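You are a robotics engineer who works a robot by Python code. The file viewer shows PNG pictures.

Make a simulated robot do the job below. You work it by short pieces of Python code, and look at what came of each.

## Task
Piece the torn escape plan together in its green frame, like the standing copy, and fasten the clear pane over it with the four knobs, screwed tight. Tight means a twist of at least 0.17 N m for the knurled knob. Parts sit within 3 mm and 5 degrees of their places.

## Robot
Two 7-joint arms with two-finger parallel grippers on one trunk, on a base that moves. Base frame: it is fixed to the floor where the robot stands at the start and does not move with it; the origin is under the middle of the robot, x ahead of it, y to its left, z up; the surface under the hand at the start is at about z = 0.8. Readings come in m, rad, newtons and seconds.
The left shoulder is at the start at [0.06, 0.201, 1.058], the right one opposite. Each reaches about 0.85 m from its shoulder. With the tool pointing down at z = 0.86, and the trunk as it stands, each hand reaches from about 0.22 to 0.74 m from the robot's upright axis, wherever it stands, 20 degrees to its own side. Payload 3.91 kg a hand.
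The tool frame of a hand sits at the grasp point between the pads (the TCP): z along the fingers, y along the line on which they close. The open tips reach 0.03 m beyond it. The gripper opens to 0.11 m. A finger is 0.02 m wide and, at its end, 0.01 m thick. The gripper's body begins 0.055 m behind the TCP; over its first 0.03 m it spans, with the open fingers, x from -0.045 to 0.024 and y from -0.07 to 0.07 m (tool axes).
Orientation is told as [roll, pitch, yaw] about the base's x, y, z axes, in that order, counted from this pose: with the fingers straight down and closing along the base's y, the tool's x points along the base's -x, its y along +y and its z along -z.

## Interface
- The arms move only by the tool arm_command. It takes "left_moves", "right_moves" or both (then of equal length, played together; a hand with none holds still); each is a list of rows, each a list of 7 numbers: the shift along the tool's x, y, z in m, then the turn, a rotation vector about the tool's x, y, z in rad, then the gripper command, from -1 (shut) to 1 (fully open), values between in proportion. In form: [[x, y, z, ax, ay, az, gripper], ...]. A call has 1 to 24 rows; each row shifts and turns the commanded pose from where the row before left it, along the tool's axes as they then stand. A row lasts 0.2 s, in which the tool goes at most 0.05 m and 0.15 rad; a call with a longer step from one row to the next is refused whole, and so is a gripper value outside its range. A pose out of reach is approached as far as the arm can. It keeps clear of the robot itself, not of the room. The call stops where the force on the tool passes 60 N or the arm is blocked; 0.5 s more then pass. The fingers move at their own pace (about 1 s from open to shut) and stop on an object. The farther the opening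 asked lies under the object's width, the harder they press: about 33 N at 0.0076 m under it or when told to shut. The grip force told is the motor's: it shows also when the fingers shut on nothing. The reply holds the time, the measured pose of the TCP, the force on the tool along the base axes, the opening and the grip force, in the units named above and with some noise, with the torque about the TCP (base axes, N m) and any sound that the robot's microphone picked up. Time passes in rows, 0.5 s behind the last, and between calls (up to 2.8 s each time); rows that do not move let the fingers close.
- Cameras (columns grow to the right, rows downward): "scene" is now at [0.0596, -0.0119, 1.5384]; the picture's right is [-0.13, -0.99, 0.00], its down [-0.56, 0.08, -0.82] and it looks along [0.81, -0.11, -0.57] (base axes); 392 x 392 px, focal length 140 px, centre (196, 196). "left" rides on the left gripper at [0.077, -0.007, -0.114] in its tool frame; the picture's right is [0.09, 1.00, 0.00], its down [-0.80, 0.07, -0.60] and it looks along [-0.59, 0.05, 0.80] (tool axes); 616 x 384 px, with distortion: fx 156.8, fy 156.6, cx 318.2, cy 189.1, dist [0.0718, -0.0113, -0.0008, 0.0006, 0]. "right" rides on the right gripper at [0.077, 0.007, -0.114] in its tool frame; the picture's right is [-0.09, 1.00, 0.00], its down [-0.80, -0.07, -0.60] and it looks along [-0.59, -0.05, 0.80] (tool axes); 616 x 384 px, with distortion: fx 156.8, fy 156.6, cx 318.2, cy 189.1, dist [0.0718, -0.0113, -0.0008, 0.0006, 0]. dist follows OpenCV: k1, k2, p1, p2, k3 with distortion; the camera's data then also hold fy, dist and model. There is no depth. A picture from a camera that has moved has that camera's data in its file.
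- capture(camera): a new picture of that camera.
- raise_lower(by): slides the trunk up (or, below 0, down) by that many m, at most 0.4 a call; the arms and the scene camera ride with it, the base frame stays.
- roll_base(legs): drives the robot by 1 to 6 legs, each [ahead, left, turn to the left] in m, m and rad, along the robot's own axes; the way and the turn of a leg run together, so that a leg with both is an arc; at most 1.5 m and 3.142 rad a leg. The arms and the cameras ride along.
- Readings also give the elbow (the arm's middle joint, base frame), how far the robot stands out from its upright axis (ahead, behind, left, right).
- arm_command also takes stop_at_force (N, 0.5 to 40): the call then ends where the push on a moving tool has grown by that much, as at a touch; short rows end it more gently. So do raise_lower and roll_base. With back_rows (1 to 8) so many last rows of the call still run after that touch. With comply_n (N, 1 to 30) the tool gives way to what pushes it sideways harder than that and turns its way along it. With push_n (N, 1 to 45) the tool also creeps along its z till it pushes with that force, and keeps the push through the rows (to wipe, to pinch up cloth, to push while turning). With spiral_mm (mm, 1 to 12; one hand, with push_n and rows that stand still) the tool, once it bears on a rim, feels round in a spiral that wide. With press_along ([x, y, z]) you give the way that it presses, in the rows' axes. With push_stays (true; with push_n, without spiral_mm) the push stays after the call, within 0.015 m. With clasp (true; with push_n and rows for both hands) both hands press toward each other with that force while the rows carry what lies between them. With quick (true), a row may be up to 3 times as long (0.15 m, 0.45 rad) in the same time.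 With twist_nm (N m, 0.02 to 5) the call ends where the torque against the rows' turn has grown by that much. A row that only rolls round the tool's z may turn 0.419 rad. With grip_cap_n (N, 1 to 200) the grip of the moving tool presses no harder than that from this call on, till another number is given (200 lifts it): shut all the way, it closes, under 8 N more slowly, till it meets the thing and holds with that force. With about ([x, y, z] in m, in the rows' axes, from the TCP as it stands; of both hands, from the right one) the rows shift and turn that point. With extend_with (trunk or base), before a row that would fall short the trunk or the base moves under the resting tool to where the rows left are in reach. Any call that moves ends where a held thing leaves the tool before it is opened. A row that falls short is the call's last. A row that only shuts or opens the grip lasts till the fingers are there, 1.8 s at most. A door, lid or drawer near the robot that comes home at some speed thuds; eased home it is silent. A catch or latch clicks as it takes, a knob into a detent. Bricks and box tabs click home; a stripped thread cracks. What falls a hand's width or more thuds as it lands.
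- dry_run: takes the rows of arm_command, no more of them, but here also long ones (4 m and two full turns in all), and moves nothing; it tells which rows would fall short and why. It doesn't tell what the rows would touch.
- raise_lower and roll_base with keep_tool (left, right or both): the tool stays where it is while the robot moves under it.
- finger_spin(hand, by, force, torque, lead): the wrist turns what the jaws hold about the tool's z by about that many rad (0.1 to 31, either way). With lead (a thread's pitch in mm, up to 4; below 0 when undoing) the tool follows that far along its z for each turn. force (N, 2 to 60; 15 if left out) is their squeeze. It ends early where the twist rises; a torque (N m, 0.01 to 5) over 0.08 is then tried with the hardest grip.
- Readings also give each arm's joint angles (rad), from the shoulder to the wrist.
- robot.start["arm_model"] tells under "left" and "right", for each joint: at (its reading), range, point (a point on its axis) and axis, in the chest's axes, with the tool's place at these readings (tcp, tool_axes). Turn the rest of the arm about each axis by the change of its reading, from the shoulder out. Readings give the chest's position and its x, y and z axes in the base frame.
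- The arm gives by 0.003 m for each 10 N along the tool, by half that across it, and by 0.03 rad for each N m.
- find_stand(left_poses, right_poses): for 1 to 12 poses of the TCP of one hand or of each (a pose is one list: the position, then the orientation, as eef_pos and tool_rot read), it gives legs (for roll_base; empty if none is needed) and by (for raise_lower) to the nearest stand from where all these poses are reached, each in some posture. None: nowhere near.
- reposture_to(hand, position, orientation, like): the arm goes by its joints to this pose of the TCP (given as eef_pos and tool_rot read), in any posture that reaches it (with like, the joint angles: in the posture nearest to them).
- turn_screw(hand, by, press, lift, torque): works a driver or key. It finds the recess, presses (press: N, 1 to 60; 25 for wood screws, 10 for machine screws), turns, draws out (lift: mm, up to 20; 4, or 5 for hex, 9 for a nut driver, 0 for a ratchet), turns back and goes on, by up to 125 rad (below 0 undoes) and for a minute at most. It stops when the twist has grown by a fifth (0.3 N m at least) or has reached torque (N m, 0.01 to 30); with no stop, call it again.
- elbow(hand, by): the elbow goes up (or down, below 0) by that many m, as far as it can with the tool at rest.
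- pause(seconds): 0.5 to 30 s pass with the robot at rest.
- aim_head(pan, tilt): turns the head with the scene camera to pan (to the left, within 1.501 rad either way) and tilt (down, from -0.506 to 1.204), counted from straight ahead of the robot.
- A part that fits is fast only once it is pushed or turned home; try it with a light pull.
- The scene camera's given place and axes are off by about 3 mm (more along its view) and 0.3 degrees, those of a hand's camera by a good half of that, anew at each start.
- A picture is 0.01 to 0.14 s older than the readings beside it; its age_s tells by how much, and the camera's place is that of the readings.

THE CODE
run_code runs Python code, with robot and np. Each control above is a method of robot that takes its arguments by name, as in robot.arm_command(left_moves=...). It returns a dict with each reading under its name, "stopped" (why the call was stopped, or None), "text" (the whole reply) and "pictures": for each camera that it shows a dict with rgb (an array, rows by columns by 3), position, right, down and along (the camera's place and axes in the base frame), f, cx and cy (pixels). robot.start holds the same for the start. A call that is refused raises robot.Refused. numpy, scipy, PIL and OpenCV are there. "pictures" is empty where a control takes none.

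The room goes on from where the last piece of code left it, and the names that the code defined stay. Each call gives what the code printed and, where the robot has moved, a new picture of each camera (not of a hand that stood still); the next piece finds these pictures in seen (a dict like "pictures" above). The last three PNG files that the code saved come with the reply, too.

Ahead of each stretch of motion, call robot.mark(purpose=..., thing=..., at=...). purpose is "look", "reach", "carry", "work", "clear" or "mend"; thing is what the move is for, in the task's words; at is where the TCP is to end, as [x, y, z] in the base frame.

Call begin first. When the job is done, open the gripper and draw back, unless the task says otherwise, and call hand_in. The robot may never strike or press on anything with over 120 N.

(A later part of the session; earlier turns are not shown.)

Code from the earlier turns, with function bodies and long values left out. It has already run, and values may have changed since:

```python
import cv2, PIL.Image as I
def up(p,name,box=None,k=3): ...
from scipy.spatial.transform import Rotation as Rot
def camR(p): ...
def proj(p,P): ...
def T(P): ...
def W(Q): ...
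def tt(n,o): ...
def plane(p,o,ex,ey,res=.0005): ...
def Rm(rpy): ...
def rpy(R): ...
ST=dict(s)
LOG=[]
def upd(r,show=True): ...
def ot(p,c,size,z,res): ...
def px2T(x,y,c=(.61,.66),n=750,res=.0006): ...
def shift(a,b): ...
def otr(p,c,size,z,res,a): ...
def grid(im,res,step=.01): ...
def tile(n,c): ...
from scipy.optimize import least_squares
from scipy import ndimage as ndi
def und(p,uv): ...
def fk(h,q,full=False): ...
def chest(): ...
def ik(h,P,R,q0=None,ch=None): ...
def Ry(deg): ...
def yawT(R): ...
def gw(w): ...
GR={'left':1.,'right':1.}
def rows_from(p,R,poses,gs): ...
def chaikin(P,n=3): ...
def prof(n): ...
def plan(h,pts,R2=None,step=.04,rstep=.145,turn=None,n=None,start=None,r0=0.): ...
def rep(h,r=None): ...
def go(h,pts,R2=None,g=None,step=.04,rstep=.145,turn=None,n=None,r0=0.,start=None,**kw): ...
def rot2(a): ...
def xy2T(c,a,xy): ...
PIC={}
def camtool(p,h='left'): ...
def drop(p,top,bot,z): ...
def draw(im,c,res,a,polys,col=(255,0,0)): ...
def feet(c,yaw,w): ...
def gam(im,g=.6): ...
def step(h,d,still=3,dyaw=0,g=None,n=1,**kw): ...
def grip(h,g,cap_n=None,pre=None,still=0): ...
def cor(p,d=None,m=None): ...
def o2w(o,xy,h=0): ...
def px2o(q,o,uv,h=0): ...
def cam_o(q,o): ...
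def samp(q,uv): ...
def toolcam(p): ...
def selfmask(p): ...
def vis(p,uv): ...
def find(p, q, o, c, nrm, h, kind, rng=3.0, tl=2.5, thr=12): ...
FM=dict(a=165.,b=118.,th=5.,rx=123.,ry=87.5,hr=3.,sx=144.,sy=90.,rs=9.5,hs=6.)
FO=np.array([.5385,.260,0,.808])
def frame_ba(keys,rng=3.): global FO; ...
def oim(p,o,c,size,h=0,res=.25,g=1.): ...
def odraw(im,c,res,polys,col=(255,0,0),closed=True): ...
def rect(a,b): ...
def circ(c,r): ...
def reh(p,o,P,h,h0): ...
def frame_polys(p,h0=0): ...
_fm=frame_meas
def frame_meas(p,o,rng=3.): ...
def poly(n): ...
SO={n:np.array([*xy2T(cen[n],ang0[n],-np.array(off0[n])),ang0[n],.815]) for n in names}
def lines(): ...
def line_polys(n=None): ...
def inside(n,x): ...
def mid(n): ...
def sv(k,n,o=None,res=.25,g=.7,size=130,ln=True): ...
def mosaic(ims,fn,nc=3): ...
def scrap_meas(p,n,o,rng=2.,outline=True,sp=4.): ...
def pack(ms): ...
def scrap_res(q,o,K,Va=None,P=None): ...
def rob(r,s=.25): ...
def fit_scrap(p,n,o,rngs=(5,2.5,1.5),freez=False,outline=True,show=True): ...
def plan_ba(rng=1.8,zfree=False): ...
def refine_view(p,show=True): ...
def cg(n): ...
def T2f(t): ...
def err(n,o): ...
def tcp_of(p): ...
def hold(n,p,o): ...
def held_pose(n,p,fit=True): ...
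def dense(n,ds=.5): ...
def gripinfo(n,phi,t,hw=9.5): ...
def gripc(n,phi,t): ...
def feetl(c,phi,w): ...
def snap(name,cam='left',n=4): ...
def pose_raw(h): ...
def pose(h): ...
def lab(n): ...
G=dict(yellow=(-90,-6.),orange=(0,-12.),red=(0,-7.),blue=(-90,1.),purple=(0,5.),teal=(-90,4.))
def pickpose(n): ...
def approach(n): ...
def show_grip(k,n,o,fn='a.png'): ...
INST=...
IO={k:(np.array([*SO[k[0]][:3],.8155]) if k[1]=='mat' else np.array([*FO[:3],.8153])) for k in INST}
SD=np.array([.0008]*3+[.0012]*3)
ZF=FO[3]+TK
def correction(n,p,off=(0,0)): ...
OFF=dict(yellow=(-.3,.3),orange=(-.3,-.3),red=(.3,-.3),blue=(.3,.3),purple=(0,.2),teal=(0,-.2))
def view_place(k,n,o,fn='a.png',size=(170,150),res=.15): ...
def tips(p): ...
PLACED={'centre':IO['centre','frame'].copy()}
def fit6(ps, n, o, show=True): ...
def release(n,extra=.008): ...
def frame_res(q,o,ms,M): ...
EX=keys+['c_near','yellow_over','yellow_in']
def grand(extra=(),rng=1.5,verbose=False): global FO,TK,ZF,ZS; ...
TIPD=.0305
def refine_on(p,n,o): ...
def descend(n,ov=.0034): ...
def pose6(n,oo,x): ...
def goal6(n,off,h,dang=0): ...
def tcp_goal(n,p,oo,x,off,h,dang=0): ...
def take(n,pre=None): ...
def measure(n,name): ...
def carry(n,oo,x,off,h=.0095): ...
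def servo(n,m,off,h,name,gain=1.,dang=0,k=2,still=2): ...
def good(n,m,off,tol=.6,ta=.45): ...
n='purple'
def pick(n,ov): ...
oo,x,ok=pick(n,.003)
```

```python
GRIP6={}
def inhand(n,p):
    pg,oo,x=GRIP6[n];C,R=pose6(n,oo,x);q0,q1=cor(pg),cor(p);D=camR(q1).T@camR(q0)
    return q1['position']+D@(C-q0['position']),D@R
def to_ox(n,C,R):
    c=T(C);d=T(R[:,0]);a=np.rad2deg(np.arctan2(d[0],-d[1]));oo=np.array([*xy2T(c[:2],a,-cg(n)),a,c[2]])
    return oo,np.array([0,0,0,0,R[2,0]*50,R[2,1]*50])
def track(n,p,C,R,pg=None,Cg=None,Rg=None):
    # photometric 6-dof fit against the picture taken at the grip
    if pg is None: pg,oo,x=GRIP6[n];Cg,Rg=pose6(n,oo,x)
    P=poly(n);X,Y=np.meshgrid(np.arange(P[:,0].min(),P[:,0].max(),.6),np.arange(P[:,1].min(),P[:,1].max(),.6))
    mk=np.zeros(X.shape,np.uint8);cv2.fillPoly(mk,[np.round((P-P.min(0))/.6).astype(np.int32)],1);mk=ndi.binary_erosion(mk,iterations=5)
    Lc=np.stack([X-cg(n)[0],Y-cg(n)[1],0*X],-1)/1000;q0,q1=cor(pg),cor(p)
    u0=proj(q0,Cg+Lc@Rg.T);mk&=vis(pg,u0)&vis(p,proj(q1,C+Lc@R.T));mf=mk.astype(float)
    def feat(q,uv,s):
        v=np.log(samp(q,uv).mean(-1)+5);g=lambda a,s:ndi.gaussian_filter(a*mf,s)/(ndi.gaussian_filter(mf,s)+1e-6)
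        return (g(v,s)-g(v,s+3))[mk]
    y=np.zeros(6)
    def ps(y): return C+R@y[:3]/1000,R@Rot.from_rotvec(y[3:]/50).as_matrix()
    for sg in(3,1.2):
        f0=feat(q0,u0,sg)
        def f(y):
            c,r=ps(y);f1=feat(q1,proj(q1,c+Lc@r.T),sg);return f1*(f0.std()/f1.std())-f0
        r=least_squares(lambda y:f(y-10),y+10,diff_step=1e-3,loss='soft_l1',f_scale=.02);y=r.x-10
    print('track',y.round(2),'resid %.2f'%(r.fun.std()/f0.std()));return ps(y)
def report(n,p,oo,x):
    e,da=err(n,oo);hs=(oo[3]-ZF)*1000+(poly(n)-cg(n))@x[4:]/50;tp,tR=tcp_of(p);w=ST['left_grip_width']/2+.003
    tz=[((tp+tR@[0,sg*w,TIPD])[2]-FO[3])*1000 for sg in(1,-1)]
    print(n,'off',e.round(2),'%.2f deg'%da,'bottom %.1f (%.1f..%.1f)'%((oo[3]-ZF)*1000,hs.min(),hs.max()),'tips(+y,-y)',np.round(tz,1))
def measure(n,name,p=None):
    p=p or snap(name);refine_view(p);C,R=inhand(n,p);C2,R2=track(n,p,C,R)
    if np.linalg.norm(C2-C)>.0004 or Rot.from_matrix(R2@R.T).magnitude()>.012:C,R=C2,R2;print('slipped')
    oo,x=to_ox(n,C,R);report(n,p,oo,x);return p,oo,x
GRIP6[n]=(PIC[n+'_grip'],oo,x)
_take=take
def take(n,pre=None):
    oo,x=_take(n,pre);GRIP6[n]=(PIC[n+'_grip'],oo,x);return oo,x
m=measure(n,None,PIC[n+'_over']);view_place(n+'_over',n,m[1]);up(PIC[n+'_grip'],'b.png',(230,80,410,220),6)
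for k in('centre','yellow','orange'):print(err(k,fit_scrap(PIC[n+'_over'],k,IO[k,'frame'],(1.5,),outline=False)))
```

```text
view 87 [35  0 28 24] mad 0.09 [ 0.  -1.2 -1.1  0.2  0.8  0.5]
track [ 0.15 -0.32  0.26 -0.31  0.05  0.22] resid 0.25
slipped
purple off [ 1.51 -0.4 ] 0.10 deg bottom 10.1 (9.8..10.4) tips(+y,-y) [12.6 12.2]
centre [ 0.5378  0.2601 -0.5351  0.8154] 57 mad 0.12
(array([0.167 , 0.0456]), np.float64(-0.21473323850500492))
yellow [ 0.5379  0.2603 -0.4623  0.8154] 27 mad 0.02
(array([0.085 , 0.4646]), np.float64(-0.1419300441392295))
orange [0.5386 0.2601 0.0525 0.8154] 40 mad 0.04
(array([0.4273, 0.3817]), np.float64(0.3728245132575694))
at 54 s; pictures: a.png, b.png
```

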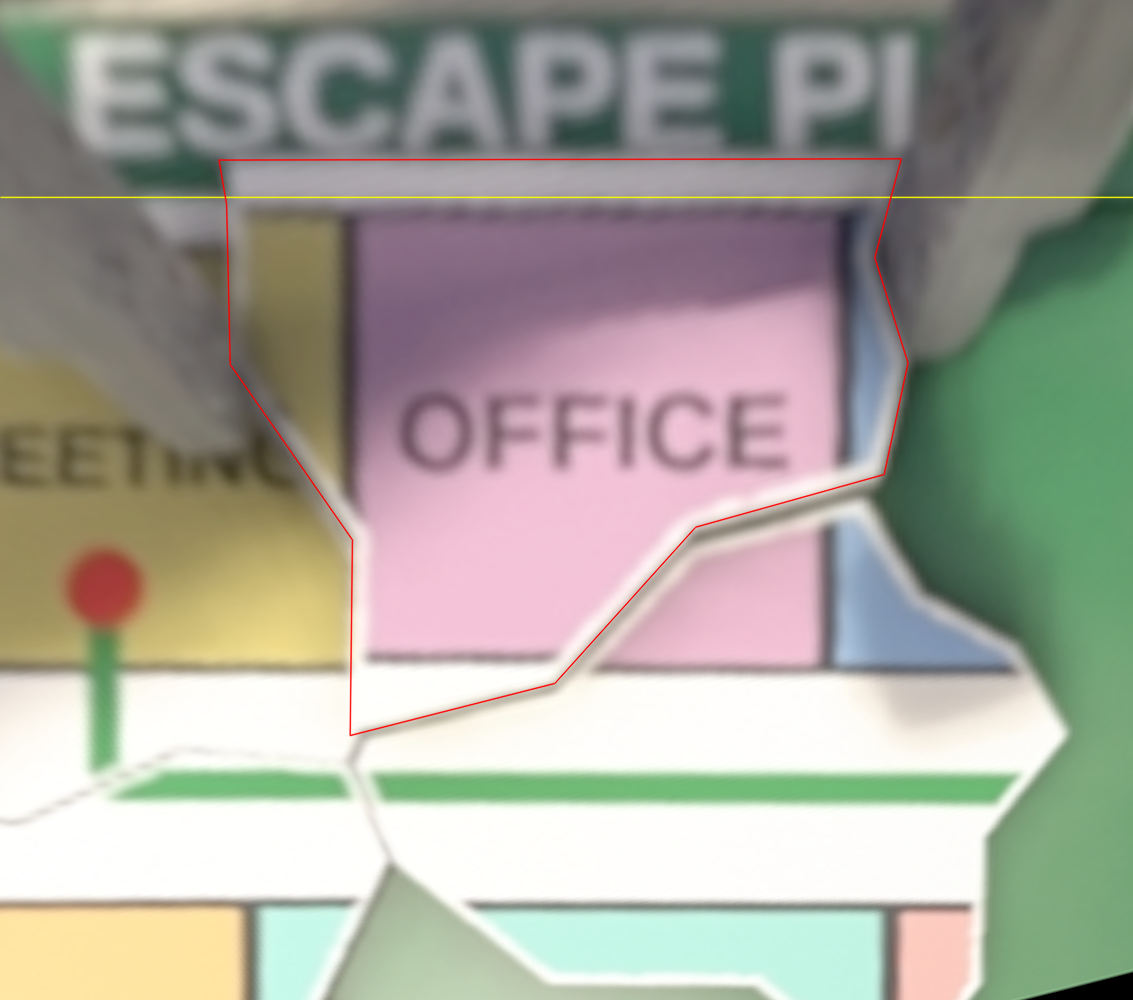

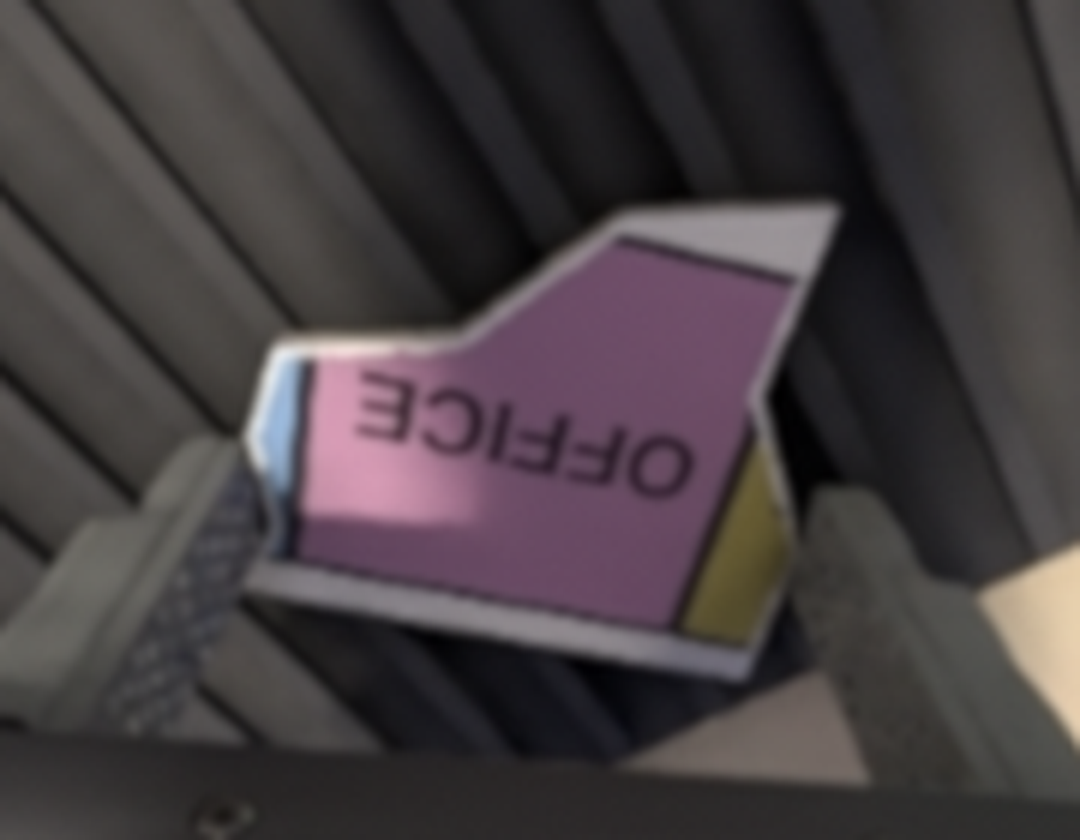

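```python
OFF[n]=(.5,.45)
m=servo(n,m,OFF[n],.007,n+'_near',still=0)
if good(n,m,OFF[n]): m=servo(n,m,OFF[n],.0036,n+'_in',gain=.5)
```

```text
F [0.5, 0.2, -0.4] M [ 0.0042 -0.0091  0.04  ] w 0.0919 None
view 87 [34  0 28 25] mad 0.08 [ 0.3 -1.5 -0.6  0.8  1.3 -0.3]
track [ 0.14 -0.32  0.27 -0.3  -0.01  0.21] resid 0.27
slipped
purple off [1.26 0.82] -0.01 deg bottom 6.7 (6.5..6.9) tips(+y,-y) [9.2 9.1]
at 55 s; pictures: scene, left
```

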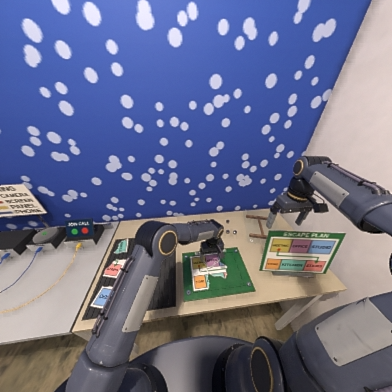

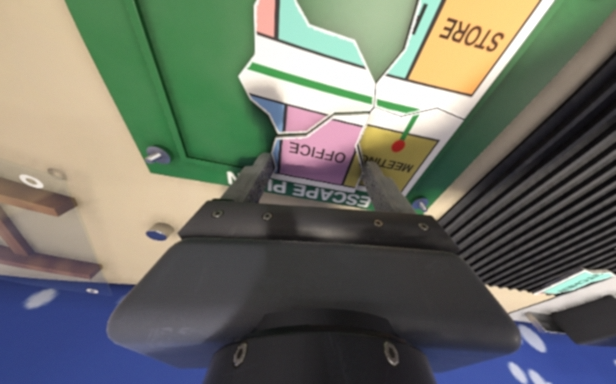

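```python
OFF[n]=(.1,.3)
m=servo(n,m,OFF[n],.0036,n+'_in',gain=1)
```

```text
F [-0.43, -0.08, -0.33] M [-0.0083  0.0182  0.    ] w 0.0919 None
view 74 [34  0 16 24] mad 0.06 [-0.2  0.1  0.3 -0.   0.7 -1. ]
track [ 0.14 -0.32  0.28 -0.29 -0.01  0.22] resid 0.28
slipped
purple off [-0.53  0.57] 0.00 deg bottom 3.0 (2.8..3.2) tips(+y,-y) [5.5 5.3]
at 56 s; pictures: scene, left
```

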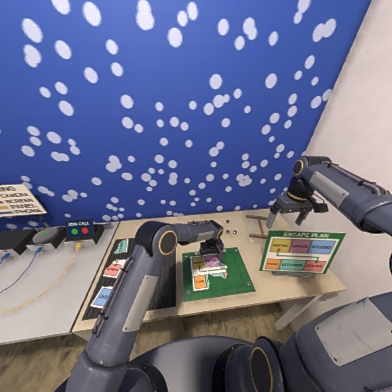

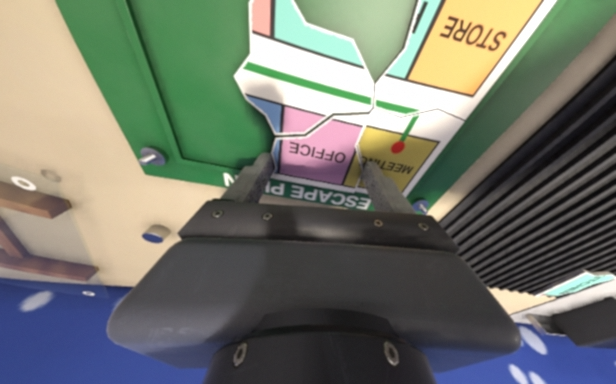

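```python
def release(n,extra=.008):
    robot.mark(purpose='clear',thing=lab(n),at=(pose('left')[0]+[0,0,.05]).tolist())
    r=grip('left',gw(ST['left_grip_width']+extra))
    p=snap(n+'_rel');refine_view(p)
    oo,x=to_ox(n,*track(n,p,*goal6(n,OFF[n],.0005)));report(n,p,oo,x);PLACED[n]=oo
    view_place(n+'_rel',n,np.r_[oo[:3],ZF])
release(n)
```

```text
left t 56.3 T [0.5988 0.2721 0.8457] yaw 7.41 z-axis [0.0135 0.0048] w 0.1 gf 0.0 F [ 0.5  1.  -0.2] M [-0.03  0.01  0.02] q [-0.623, 1.26, 0.068, 1.134, -0.422, 1.0, 1.051] chest z 1.0567 stop None
   left_mean force [0.12, 0.08, 0.25]
   right_mean force [-0.09, 0.29, 0.03]
   left joints allow a turn about the tool's z of [4.363, -2.618]
view 64 [32  0 15 17] mad 0.05 [-0.2  0.2  0.4  0.1  0.6 -0.6]
track [-0.79  0.48 -0.05 -0.27  0.3   0.05] resid 0.28
purple off [-0.69  0.78] 0.05 deg bottom 0.4 (-0.0..0.9) tips(+y,-y) [5.7 5.4]
at 56 s; pictures: scene, left, a.png
```

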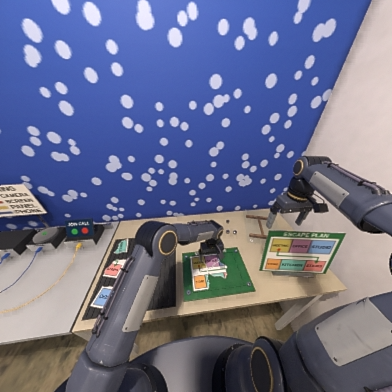

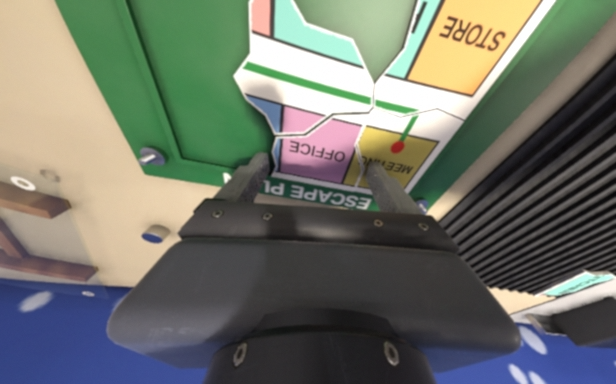

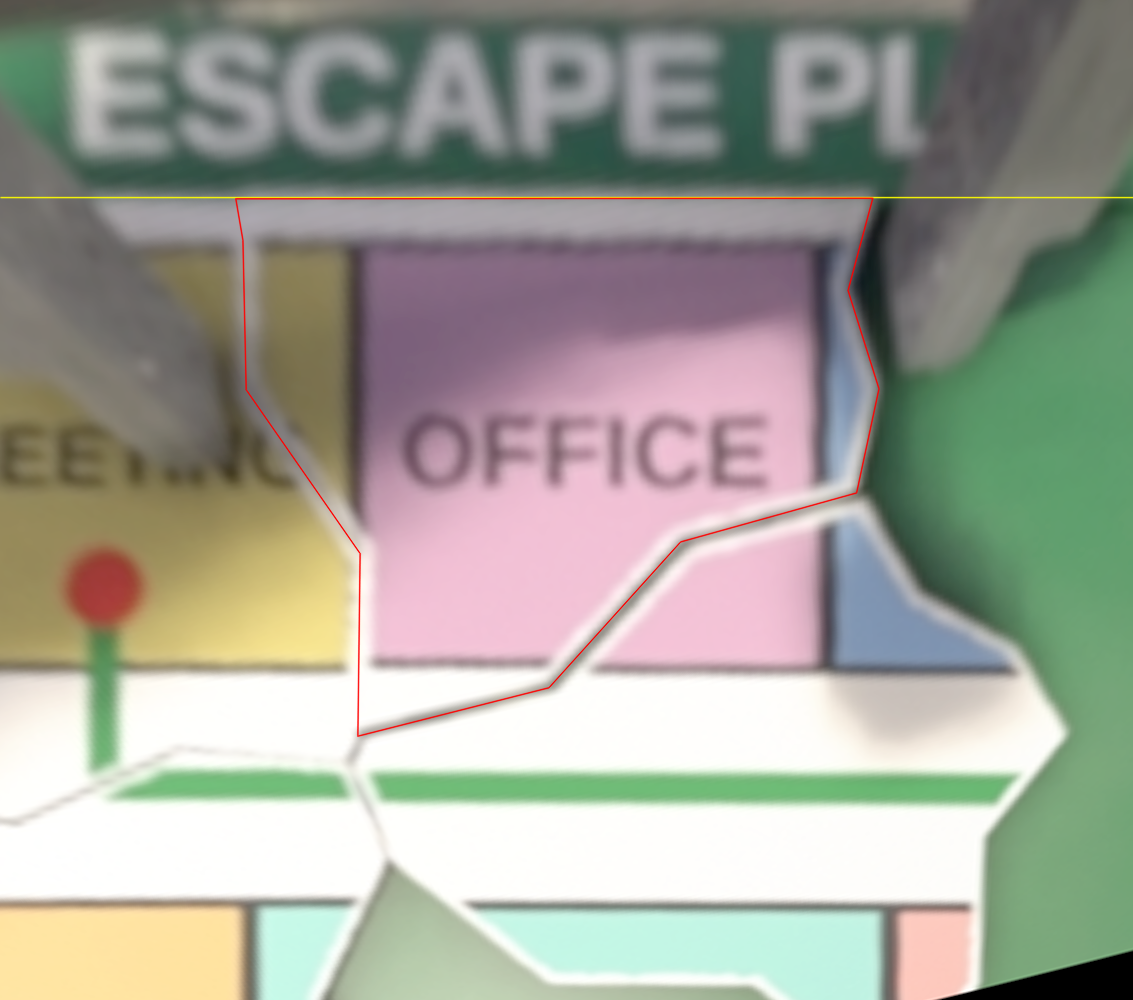

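```python
n='blue';G[n]=(-90,4.)
approach(n)
INST[n,'mat'].append(n+'_hover')
grand(EX,2.);show_grip(n+'_hover',n,SO[n]);print(gripinfo(n,*G[n]))
```

```text
pick [0.4835 0.775 ] 74.8143725104267 0.081297121893625
left t 60.5 T [0.4807 0.774  0.8627] yaw 75.13 z-axis [-0.0008 -0.0029] w 0.0969 gf 0.0 F [-0.7  0.1 -0.4] M [ 0.02 -0.01  0.  ] q [0.105, 0.468, -0.387, 2.028, -0.278, 0.541, 1.094] chest z 1.0565 stop None
   left joints allow a turn about the tool's z of [4.712, -3.142]
blue [  0.5043   0.6828 164.6232   0.8159] 112 mad 0.09
blue [  0.5043   0.6829 164.6147   0.8157] 112 mad 0.08
mad 0.07254032279177139 FO [ 0.5377  0.2603 -0.3259  0.8098] z [0.816  0.8154] {'a': 164.41, 'b': 117.42, 'th': 8.29, 'rx': 120.88, 'ry': 85.88, 'hr': 4.91, 'sx': 142.59, 'sy': 87.83, 'rs': 9.18, 'hs': 6.51, 'bb': 0.17, 'bs': -0.08} {'left': array([-0.2,  1.4,  0.4,  0.5, -1.9,  0.6]), 'right': array([ 1.1, -0.2,  1.8, -1.6,  1.7,  0.7]), 'scene': array([0., 0., 0., 0., 0., 0.])} {'X0': 112.73, 'Y0': 77.73, 'YA': 13.89, 'YB': -20.57, 'YG': -3.36, 'D1': -40.84, 'D2': 28.86, 'D3': -57.77, 'D4': 38.55, 'G1': -79.32, 'G2': 76.71, 'WX': 119.45, 'WY': 84.45, 'gap': 0.47, 'bo': 0.71, 'bl': 0.64}
('centre', 'frame') [ 0.5378  0.2599 -0.5695  0.8154] (array([0.3826, 0.0327]), np.float64(-0.24364950032483534))
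('yellow', 'frame') [ 0.5374  0.2599 -0.5164  0.8154] (array([0.5977, 0.0015]), np.float64(-0.1905640831058122))
('orange', 'frame') [ 0.5386  0.2597 -0.0872  0.8154] (array([0.8393, 0.5168]), np.float64(0.23864745598555714))
[[ 44.3814   2.7327   6.264   -4.0439  21.7844]
 [-36.7892  -5.138   13.4237   0.       0.    ]]
at 61 s; pictures: scene, left, a.png
```

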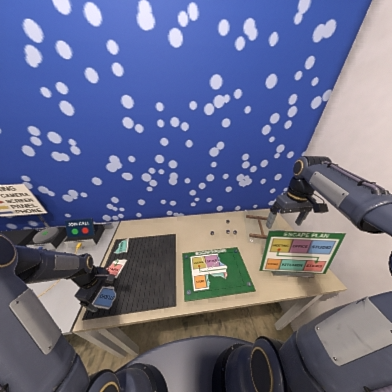

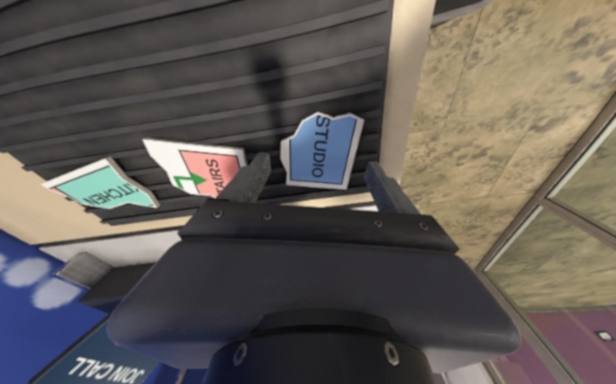

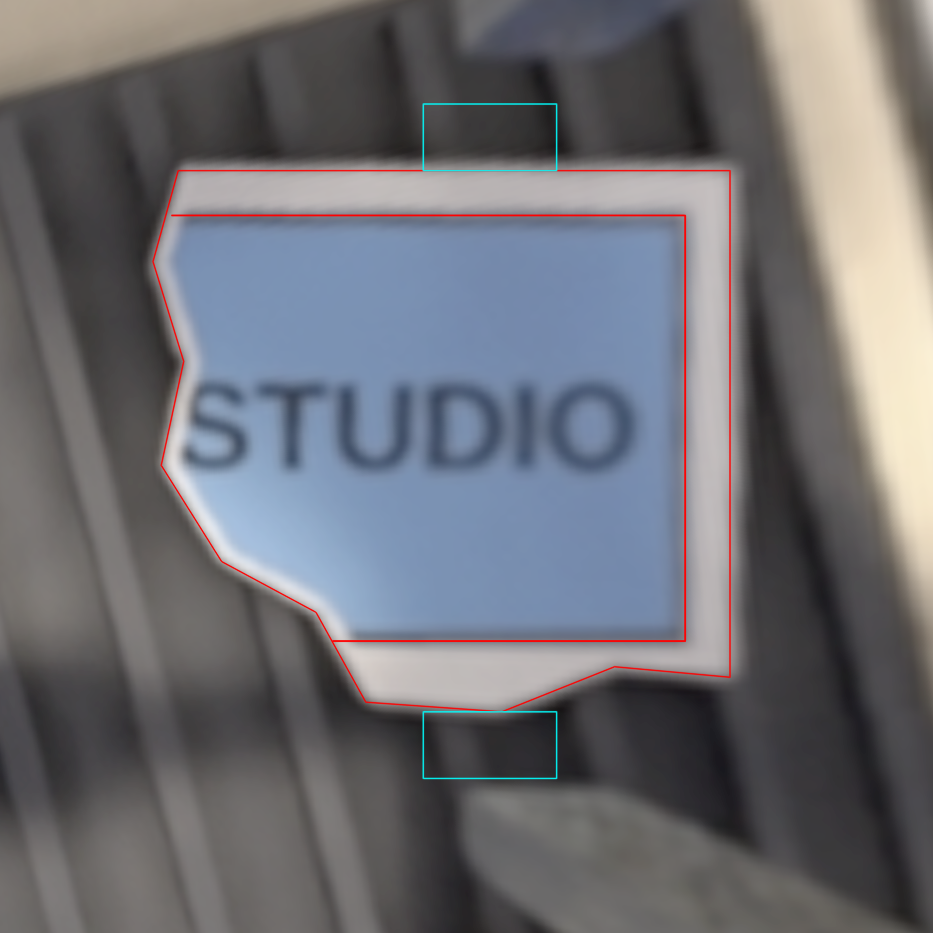

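```python
OFF[n]=(.4,.5)
oo,x,ok=pick(n,.0034)
if ok: m=carry(n,oo,x,OFF[n])
```

```text
left t 61.4 T [0.4841 0.7762 0.8442] yaw 74.68 z-axis [-0.0019  0.0005] w 0.0969 gf 0.0 F [-0.4 -0.2  0.8] M [-0.01  0.    0.02] q [0.136, 0.527, -0.375, 2.011, -0.267, 0.496, 1.075] chest z 1.0565 stop None
   left joints allow a turn about the tool's z of [4.712, -3.142]
view on blue [-0.1 -0.5 -0.1  0.   0.2 -0.3]
overlap 2.4 xy off [1.2 0.3]
left t 63.3 T [0.4837 0.7762 0.8448] yaw 74.68 z-axis [-0.0056 -0.0016] w 0.0804 gf 8.6 F [-1.4  0.2  0.8] M [-0.06 -0.02 -0.02] q [0.138, 0.531, -0.377, 2.009, -0.267, 0.497, 1.073] chest z 1.0565 stop None
   left joints allow a turn about the tool's z of [4.712, -3.142]
overlap 3.5 tilt in hand (deg) [0.13 0.09]
left t 69.0 T [0.5823 0.1773 0.8472] yaw -89.93 z-axis [0.005 0.001] w 0.0804 gf 8.1 F [ 0.7  0.3 -0.5] M [-0.04  0.    0.  ] q [-0.651, 1.492, 0.398, 0.777, -0.705, 1.243, -0.483] chest z 1.0589 stop None
   left joints allow a turn about the tool's z of [2.618, -3.84]
view 47 [18  0 29] mad 0.19 [-1.2  0.6  1.6 -0.6 -0.9 -1.2]
track [-0.03 -0.01  0.03 -0.02  0.03 -0.  ] resid 0.21
blue off [ 0.25 -0.69] 0.03 deg bottom 3.0 (2.7..3.2) tips(+y,-y) [5.4 4.7]
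at 69 s; pictures: scene, left
```

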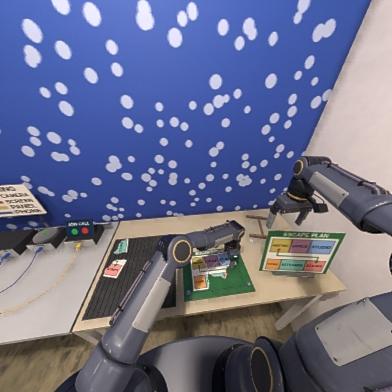

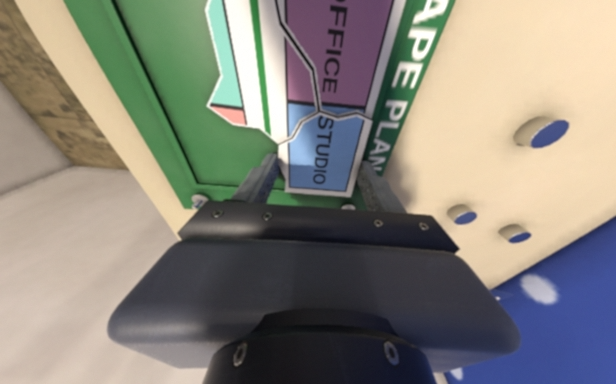

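```python
p=PIC['blue_over'];view_place('blue_over',n,m[1],size=(230,170),res=.17)
PLACED['purple']=fit_scrap(PIC['purple_rel'],'purple',np.r_[PLACED['purple'][:3],ZF],(1.5,),outline=False);print(err('purple',PLACED['purple']))
for k in('centre','yellow','orange'):PLACED[k]=IO[k,'frame'].copy()
for k in('centre','purple'):
    print(err(k,fit_scrap(p,k,PLACED[k],(2.5,1.5),outline=False)));print(err(k,fit_scrap(p,k,PLACED[k],(2.5,1.5),freez=True,outline=False)))
im=oim(p,FO,[0,0],(360,270),g=.7);ms=frame_meas(p,FO,2)
odraw(im,[0,0],.25,frame_polys(p));odraw(im,[0,0],.25,px2o(cor(p),FO,ms[:,3:5])[:,None],(255,255,0));I.fromarray(im).save('b.png')
```

```text
purple [ 0.5389  0.2613 -0.4252  0.8154] 36 mad 0.05
(array([-0.8669,  1.1462]), np.float64(-0.0993548434692002))
centre [ 0.5367  0.2591 -0.7744  0.8154] 52 mad 0.06
(array([ 1.1739, -1.1796]), np.float64(-0.4485323985653906))
centre [ 0.5365  0.2591 -0.7511  0.815 ] 52 mad 0.06
(array([ 1.2495, -1.2999]), np.float64(-0.42518122268990055))
purple [ 0.5368  0.2601 -0.408   0.8154] 18 mad 0.02
(array([ 0.3386, -0.8648]), np.float64(-0.08213656085320054))
Traceback (most recent call last):
  File "code23", line 31, in scrap_res
    xy=px2o(q,o,K['uv']);d=Va[K['b']]-Va[K['a']];d/=np.linalg.norm(d,axis=1)[:,None];e=xy-Va[K['a']]
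  File "code20", line 14, in px2o
    P=T(onz(q,uv,o[3]+np.asarray(h)/1000));return np.stack([-(P[...,1]-o[1]),P[...,0]-o[0]],-1)@rot2(o[2])*1000
        ~~~^^^^^^^^^^^^^^^^^^^^^^^^^^^^^^
  File "code2", line 29, in onz
    d=ray(p,uv); o=np.array(p['position'])
  File "code2", line 19, in ray
    xd=(uv[...,0]-p['cx'])/p['f']; yd=(uv[...,1]-p['cy'])/p.get('fy',p['f'])
        ~~^^^^^^^
IndexError: index 0 is out of bounds for axis 0 with size 0
at 69 s; pictures: a.png
```

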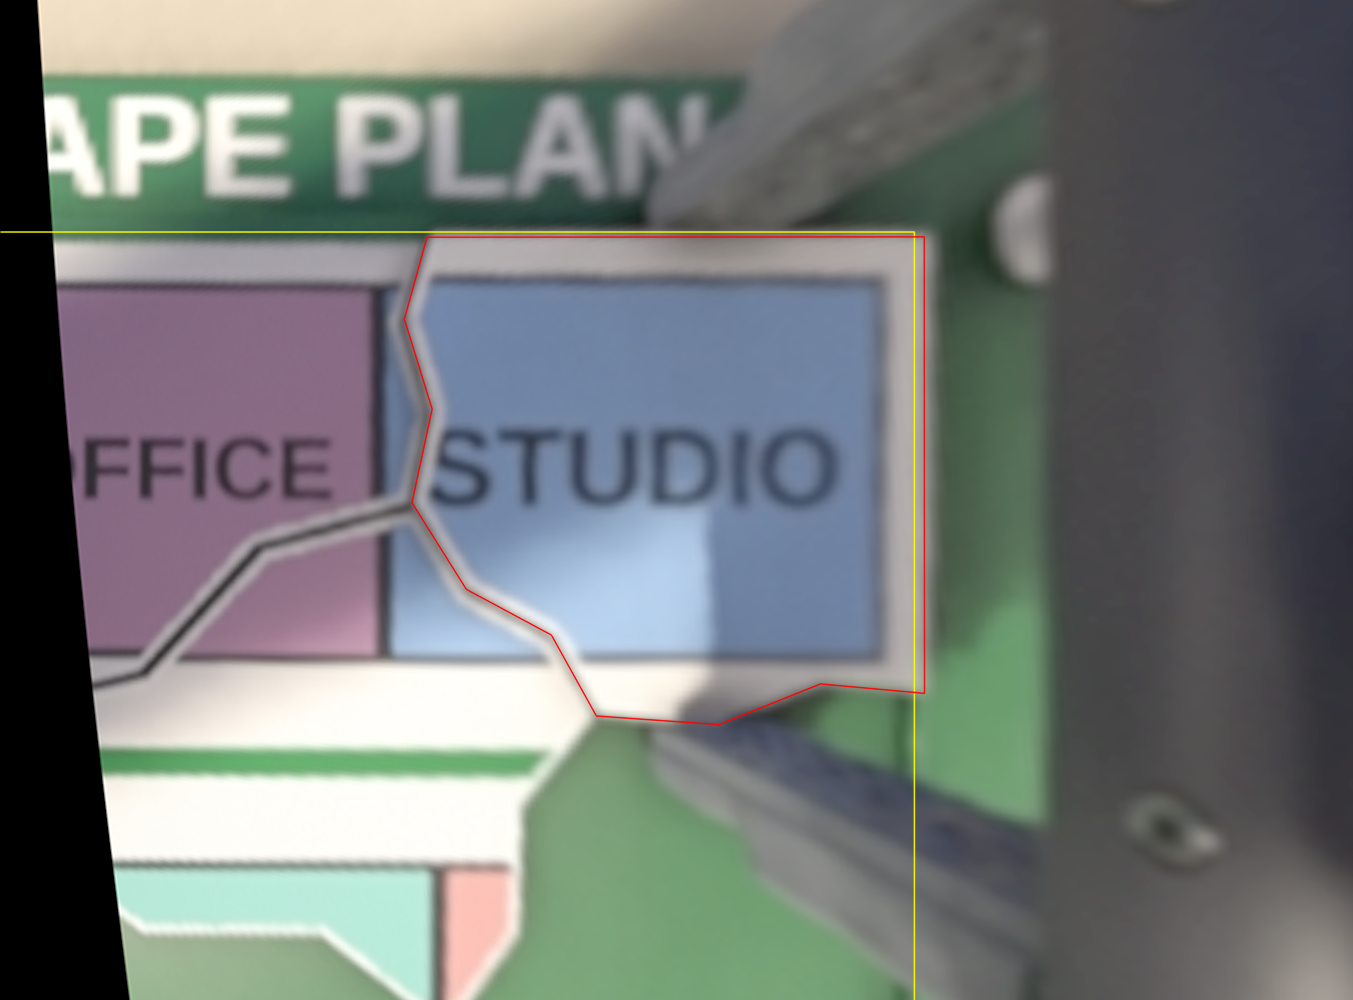

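```python
im=oim(p,FO,[70,0],(220,270),g=.7);ms=frame_meas(p,FO,2)
odraw(im,[70,0],.25,frame_polys(p));odraw(im,[70,0],.25,px2o(cor(p),FO,ms[:,3:5])[:,None],(255,255,0));I.fromarray(im).save('b.png')
def refine_view(p,show=True,refs=None,x0=None):
    refs=REFS if refs is None else refs
    p['d']=np.zeros(6)
    for rng,sc_ in((3,1.),(1.5,.25)):
        ms=frame_meas(p,FO,rng);Ks=[(k,scrap_meas(p,k,PLACED[k],rng,False)) for k in refs];Ks=[(k,pack(m_)) for k,m_ in Ks if len(m_)>4]
        f=lambda x:np.concatenate([rob(frame_res(cor(p,x*SD),FO,ms,FM),sc_)*sc_*3.2,x]+[rob(scrap_res(cor(p,x*SD),PLACED[k],K),sc_)*sc_*2 for k,K in Ks])
        r=least_squares(f,p['d']/SD);p['d']=r.x*SD
    if show:print('view',len(ms),np.bincount(ms[:,0].astype(int)),'mad %.2f'%np.median(np.abs(frame_res(cor(p),FO,ms,FM))),(p['d']*1000).round(1),{k:round(float(np.median(np.abs(scrap_res(cor(p),PLACED[k],K)))),2) for k,K in Ks})
REFS=['centre','purple']
m=measure(n,None,p)
im=oim(p,FO,[70,0],(220,270),g=.7);ms=frame_meas(p,FO,2)
odraw(im,[70,0],.25,frame_polys(p));odraw(im,[70,0],.25,px2o(cor(p),FO,ms[:,3:5])[:,None],(255,255,0));I.fromarray(im).save('c.png')
pr=snap('r_b','right',6);refine_view(pr,refs=[])
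for k in('centre','orange'):
    try:print(err(k,fit_scrap(pr,k,PLACED[k],(2.5,),outline=False)))
    except Exception as e:print(e)
```

```text
view 44 [18  0 26] mad 0.04 [ 0.5  0.8 -0.3 -0.4 -0.3 -1.2] {'centre': 0.11, 'purple': 0.08}
track [-0.03 -0.01  0.03 -0.02  0.03 -0.  ] resid 0.21
blue off [-0.91  0.9 ] 0.06 deg bottom 4.7 (4.5..5.0) tips(+y,-y) [7.2 6.5]
view 152 [59 28  4 61] mad 0.14 [-0.1  0.2  0.1 -0.9  0.3 -1. ] {}
centre [ 0.538   0.2606 -0.9292  0.8154] 53 mad 0.08
(array([-0.3313,  0.1421]), np.float64(-0.6033569038325766))
orange [ 0.5389  0.2603 -0.0372  0.8154] 58 mad 0.06
(array([0.2498, 0.7586]), np.float64(0.2886826238931519))
at 69 s; pictures: b.png, c.png
```

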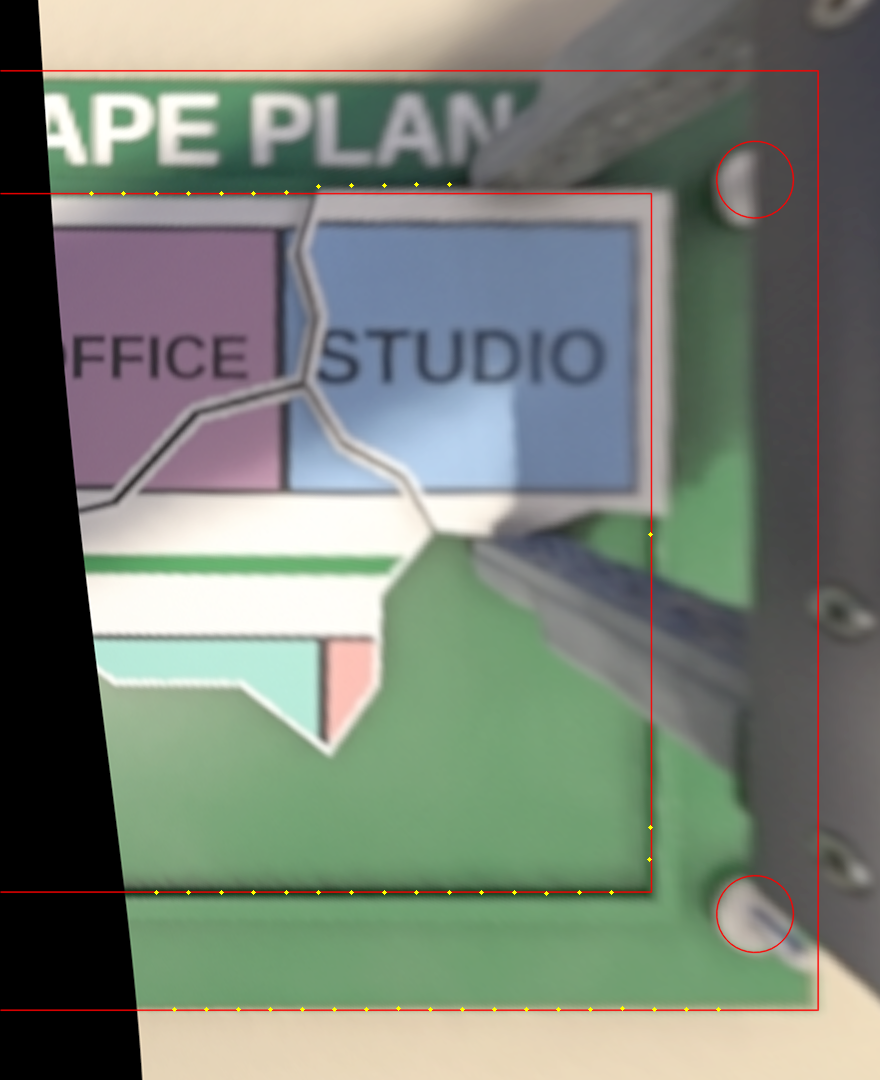

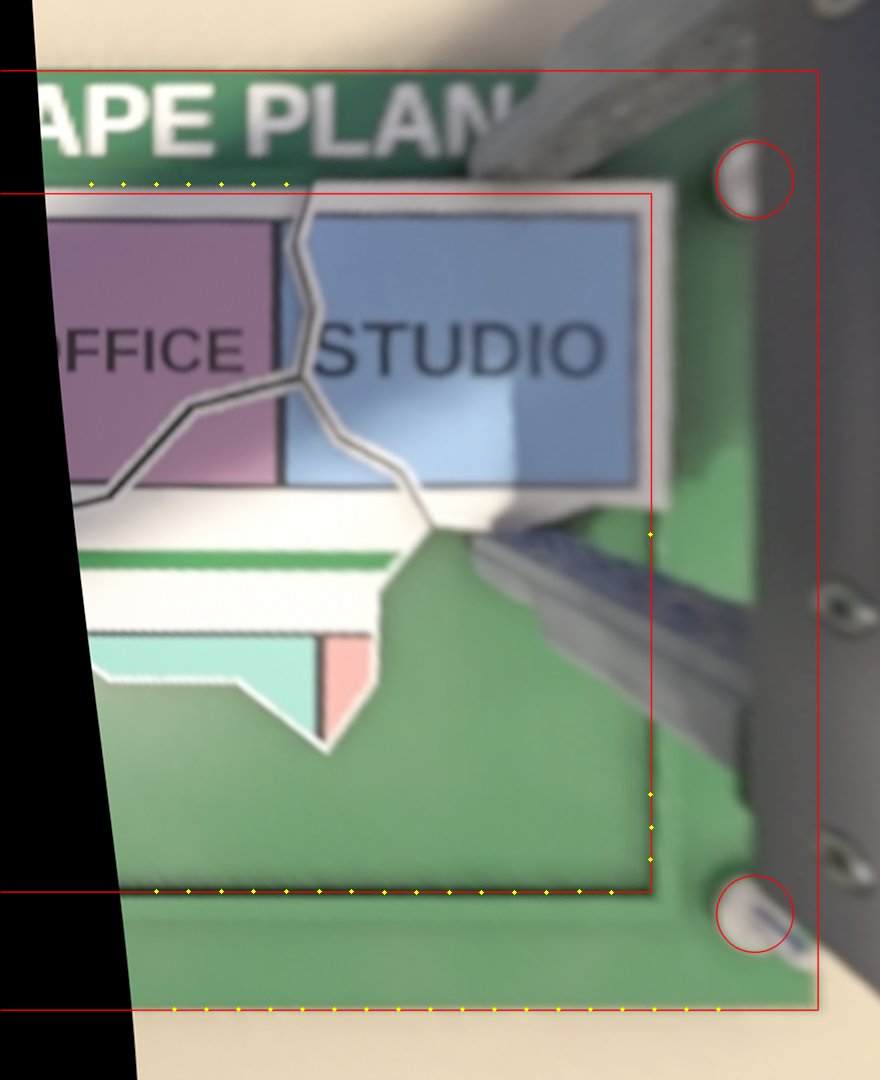

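```python
LAID=['centre','yellow','orange','purple','blue']
def frame_meas(p,o,rng=3.):
    ms=_fm(p,o,rng);xy=px2o(cor(p),o,ms[:,3:5]);bad=(ms[:,0]<2)&(ms[:,2]==1)&(np.abs(xy[:,0])<96)&(ms[:,5]>1.3)
    for k in p.setdefault('laid',list(LAID) if p['st']['clock']>53 else []):
        bad|=(ms[:,0]==2)&np.array([inside(k,x)>-14 for x in xy],bool)
    return ms[~bad]
# follow the commanded pose, since rows are counted from it
CMD={}
def cmd_sync(h,gain=.25):
    a,R=pose_raw(h)
    if h not in CMD:CMD[h]=(a,R);return
    c,Rc=CMD[h];CMD[h]=(c+gain*(a-c),Rot.from_rotvec(gain*Rot.from_matrix(R@Rc.T).as_rotvec()).as_matrix()@Rc)
_arm=robot.arm_command
def arm(**kw):
    r=upd(_arm(**kw),False);LOG[-1]['kw']=kw
    for h in('left','right'):
        if h+'_moves' in kw:
            if r['stopped'] or any(k in kw for k in('about','push_n','comply_n')):CMD.pop(h,None)
            if h in CMD:
                c,R=CMD[h]
                for row in kw[h+'_moves']:c=c+R@row[:3];R=R@Rot.from_rotvec(row[3:6]).as_matrix()
                CMD[h]=(c,R)
            cmd_sync(h)
    return r
def servo(n,m,off,h,name,gain=1.,dang=0,k=2,still=2):
    p,oo,x=m;tp,tR=tcp_of(p);gp,gR=tcp_goal(n,p,oo,x,off,h,dang)
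    gp[:2]=tp[:2]+gain*(gp-tp)[:2];rv=Rot.from_matrix(gR@tR.T).as_rotvec()*gain
    rows=rows_from(tp,tR,[(tp+(gp-tp)*(i+1)/k,Rot.from_rotvec(rv*(i+1)/k).as_matrix()@tR) for i in range(k)],[GR['left']]*k)+[[0,0,0,0,0,0,GR['left']]]*still
    r=arm(left_moves=rows);print('F',r.get('left_mean force',r['left_contact_force']),'M',T(r['left_wrist_torque']),'w',r['left_grip_width'],r['stopped'])
    return measure(n,name)
def grip(h,g,cap_n=None,pre=None,still=0):
    rows=[]
    if pre is not None:
        p,R=pose(h);rows=rows_from(p,R,[(p+W(pre),R)],[GR[h]])
    GR[h]=g;rows+=[[0,0,0,0,0,0,g]]*(1+still)
    kw={} if cap_n is None else dict(grip_cap_n=cap_n)
    r=arm(**{h+'_moves':rows},**kw);rep(h,r);return r
cmd_sync('left')
q=PIC['purple_rel'];refine_view(q,refs=['centre','orange']);PLACED['purple']=fit_scrap(q,'purple',PLACED['purple'],(1.5,),outline=False);print(err('purple',PLACED['purple']))
m=measure(n,None,p);OFF[n]=(.3,.6)
m=servo(n,m,OFF[n],.0024,n+'_in',gain=.9)
if good(n,m,OFF[n],.75) and m[1][3]-ZF<.0035: release(n)
```

```text
view 50 [32  0  1 17] mad 0.08 [-0.7 -0.1  0.4 -0.9  1.6 -0.6] {'centre': 0.09, 'orange': 0.17}
purple [ 0.5388  0.261  -0.4332  0.8154] 36 mad 0.04
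(array([-0.5603,  1.1396]), np.float64(-0.10735044218807843))
view 50 [32  0 18] mad 0.06 [ 0.6  0.6  0.1 -0.2 -1.9 -1.9] {'centre': 0.18, 'purple': 0.21}
track [-0.03 -0.01  0.03 -0.02  0.03 -0.  ] resid 0.21
blue off [-0.78  0.74] 0.04 deg bottom 4.3 (4.1..4.5) tips(+y,-y) [6.6 6.1]
F [0.06, 0.48, 1.99] M [-0.0519 -0.0788  0.05  ] w 0.0804 None
view 53 [33  0 18  2] mad 0.05 [ 0.8 -0.5 -0.7 -0.4 -2.6 -0.6] {'centre': 0.14, 'purple': 0.22}
track [-0.03 -0.    0.04  0.02  0.04  0.01] resid 0.22
blue off [1.27 1.18] 0.17 deg bottom 4.0 (3.9..4.2) tips(+y,-y) [6.1 6.1]
at 70 s; pictures: scene
```

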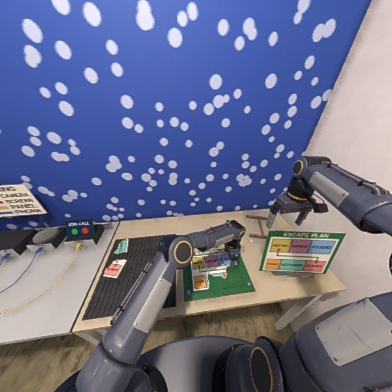

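```python
m=servo(n,m,OFF[n],m[1][3]-ZF-.0004,n+'_in2',gain=.8,k=1)
if good(n,m,OFF[n],.75) and m[1][3]-ZF<.0035: release(n)
```

```text
F [0.49, 0.12, 1.41] M [-0.0356  0.0057  0.03  ] w 0.0804 None
view 50 [32  0 18] mad 0.05 [ 0.9 -0.8  1.6 -0.6 -1.8 -0.7] {'centre': 0.13, 'purple': 0.21}
track [-0.05 -0.02 -0.05  0.14 -1.78  0.02] resid 0.23
slipped
blue off [1.11 0.25] -0.24 deg bottom 2.6 (0.9..4.0) tips(+y,-y) [4.6 4.8]
at 71 s; pictures: scene
```

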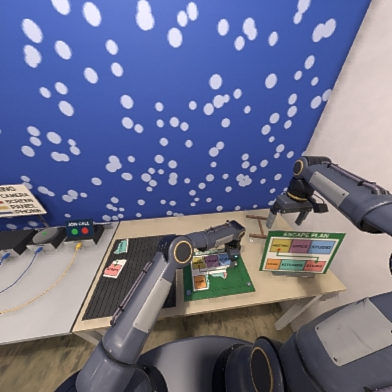

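```python
def step(h,d,still=3,dyaw=0,g=None,n=1,**kw):
    p,R=pose(h)
    if g is not None:GR[h]=g
    rows=rows_from(p,R,[(p+W(d)*(i+1)/n,Rot.from_rotvec([0,0,np.deg2rad(dyaw)*(i+1)/n]).as_matrix()@R) for i in range(n)],[GR[h]]*n)+[[0,0,0,0,0,0,GR[h]]]*still
    r=arm(**{h+'_moves':rows},**kw);rep(h,r);return r
r=step('left',[0,.001,.0003],still=1,dyaw=.12)
m=measure(n,n+'_in3')
if err(n,m[1])[0][0]<.55: release(n)
```

```text
left t 71.3 T [0.581  0.1767 0.8474] yaw -90.28 z-axis [0.    0.004] w 0.0804 gf 8.4 F [-0.  -0.2  0.1] M [-0.    0.01  0.  ] q [-0.653, 1.499, 0.4, 0.763, -0.702, 1.251, -0.496] chest z 1.0589 stop None
   left joints allow a turn about the tool's z of [2.618, -3.84]
view 49 [32  0 17] mad 0.06 [-0.6 -0.2 -0.3  0.2 -1.8 -1.5] {'centre': 0.11, 'purple': 0.2}
track [-0.05 -0.01 -0.05  0.17 -2.03  0.03] resid 0.24
slipped
blue off [-0.32  0.32] -0.29 deg bottom 3.3 (1.5..4.8) tips(+y,-y) [5.3 5.5]
left t 72.1 T [0.5804 0.1749 0.8472] yaw -90.28 z-axis [-0.001  0.004] w 0.0884 gf 0.1 F [ 0.1 -0.9 -0.2] M [-0.01  0.03 -0.02] q [-0.654, 1.503, 0.401, 0.756, -0.702, 1.257, -0.497] chest z 1.0589 stop None
   left_mean force [-0.08, 0.0, 0.0]
   right_mean force [0.27, -0.11, 0.18]
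   left joints allow a turn about the tool's z of [2.618, -3.84]
view 48 [31  0 17] mad 0.05 [-0.1 -0.2 -0.3  0.1 -1.1 -1.3] {'centre': 0.12, 'purple': 0.19}
track [ 0.39 -0.55 -0.37 -0.42  0.18 -0.28] resid 0.24
blue off [0.69 0.05] -0.32 deg bottom 0.1 (-0.3..0.5) tips(+y,-y) [5.3 5.6]
at 72 s; pictures: scene, left, a.png
```

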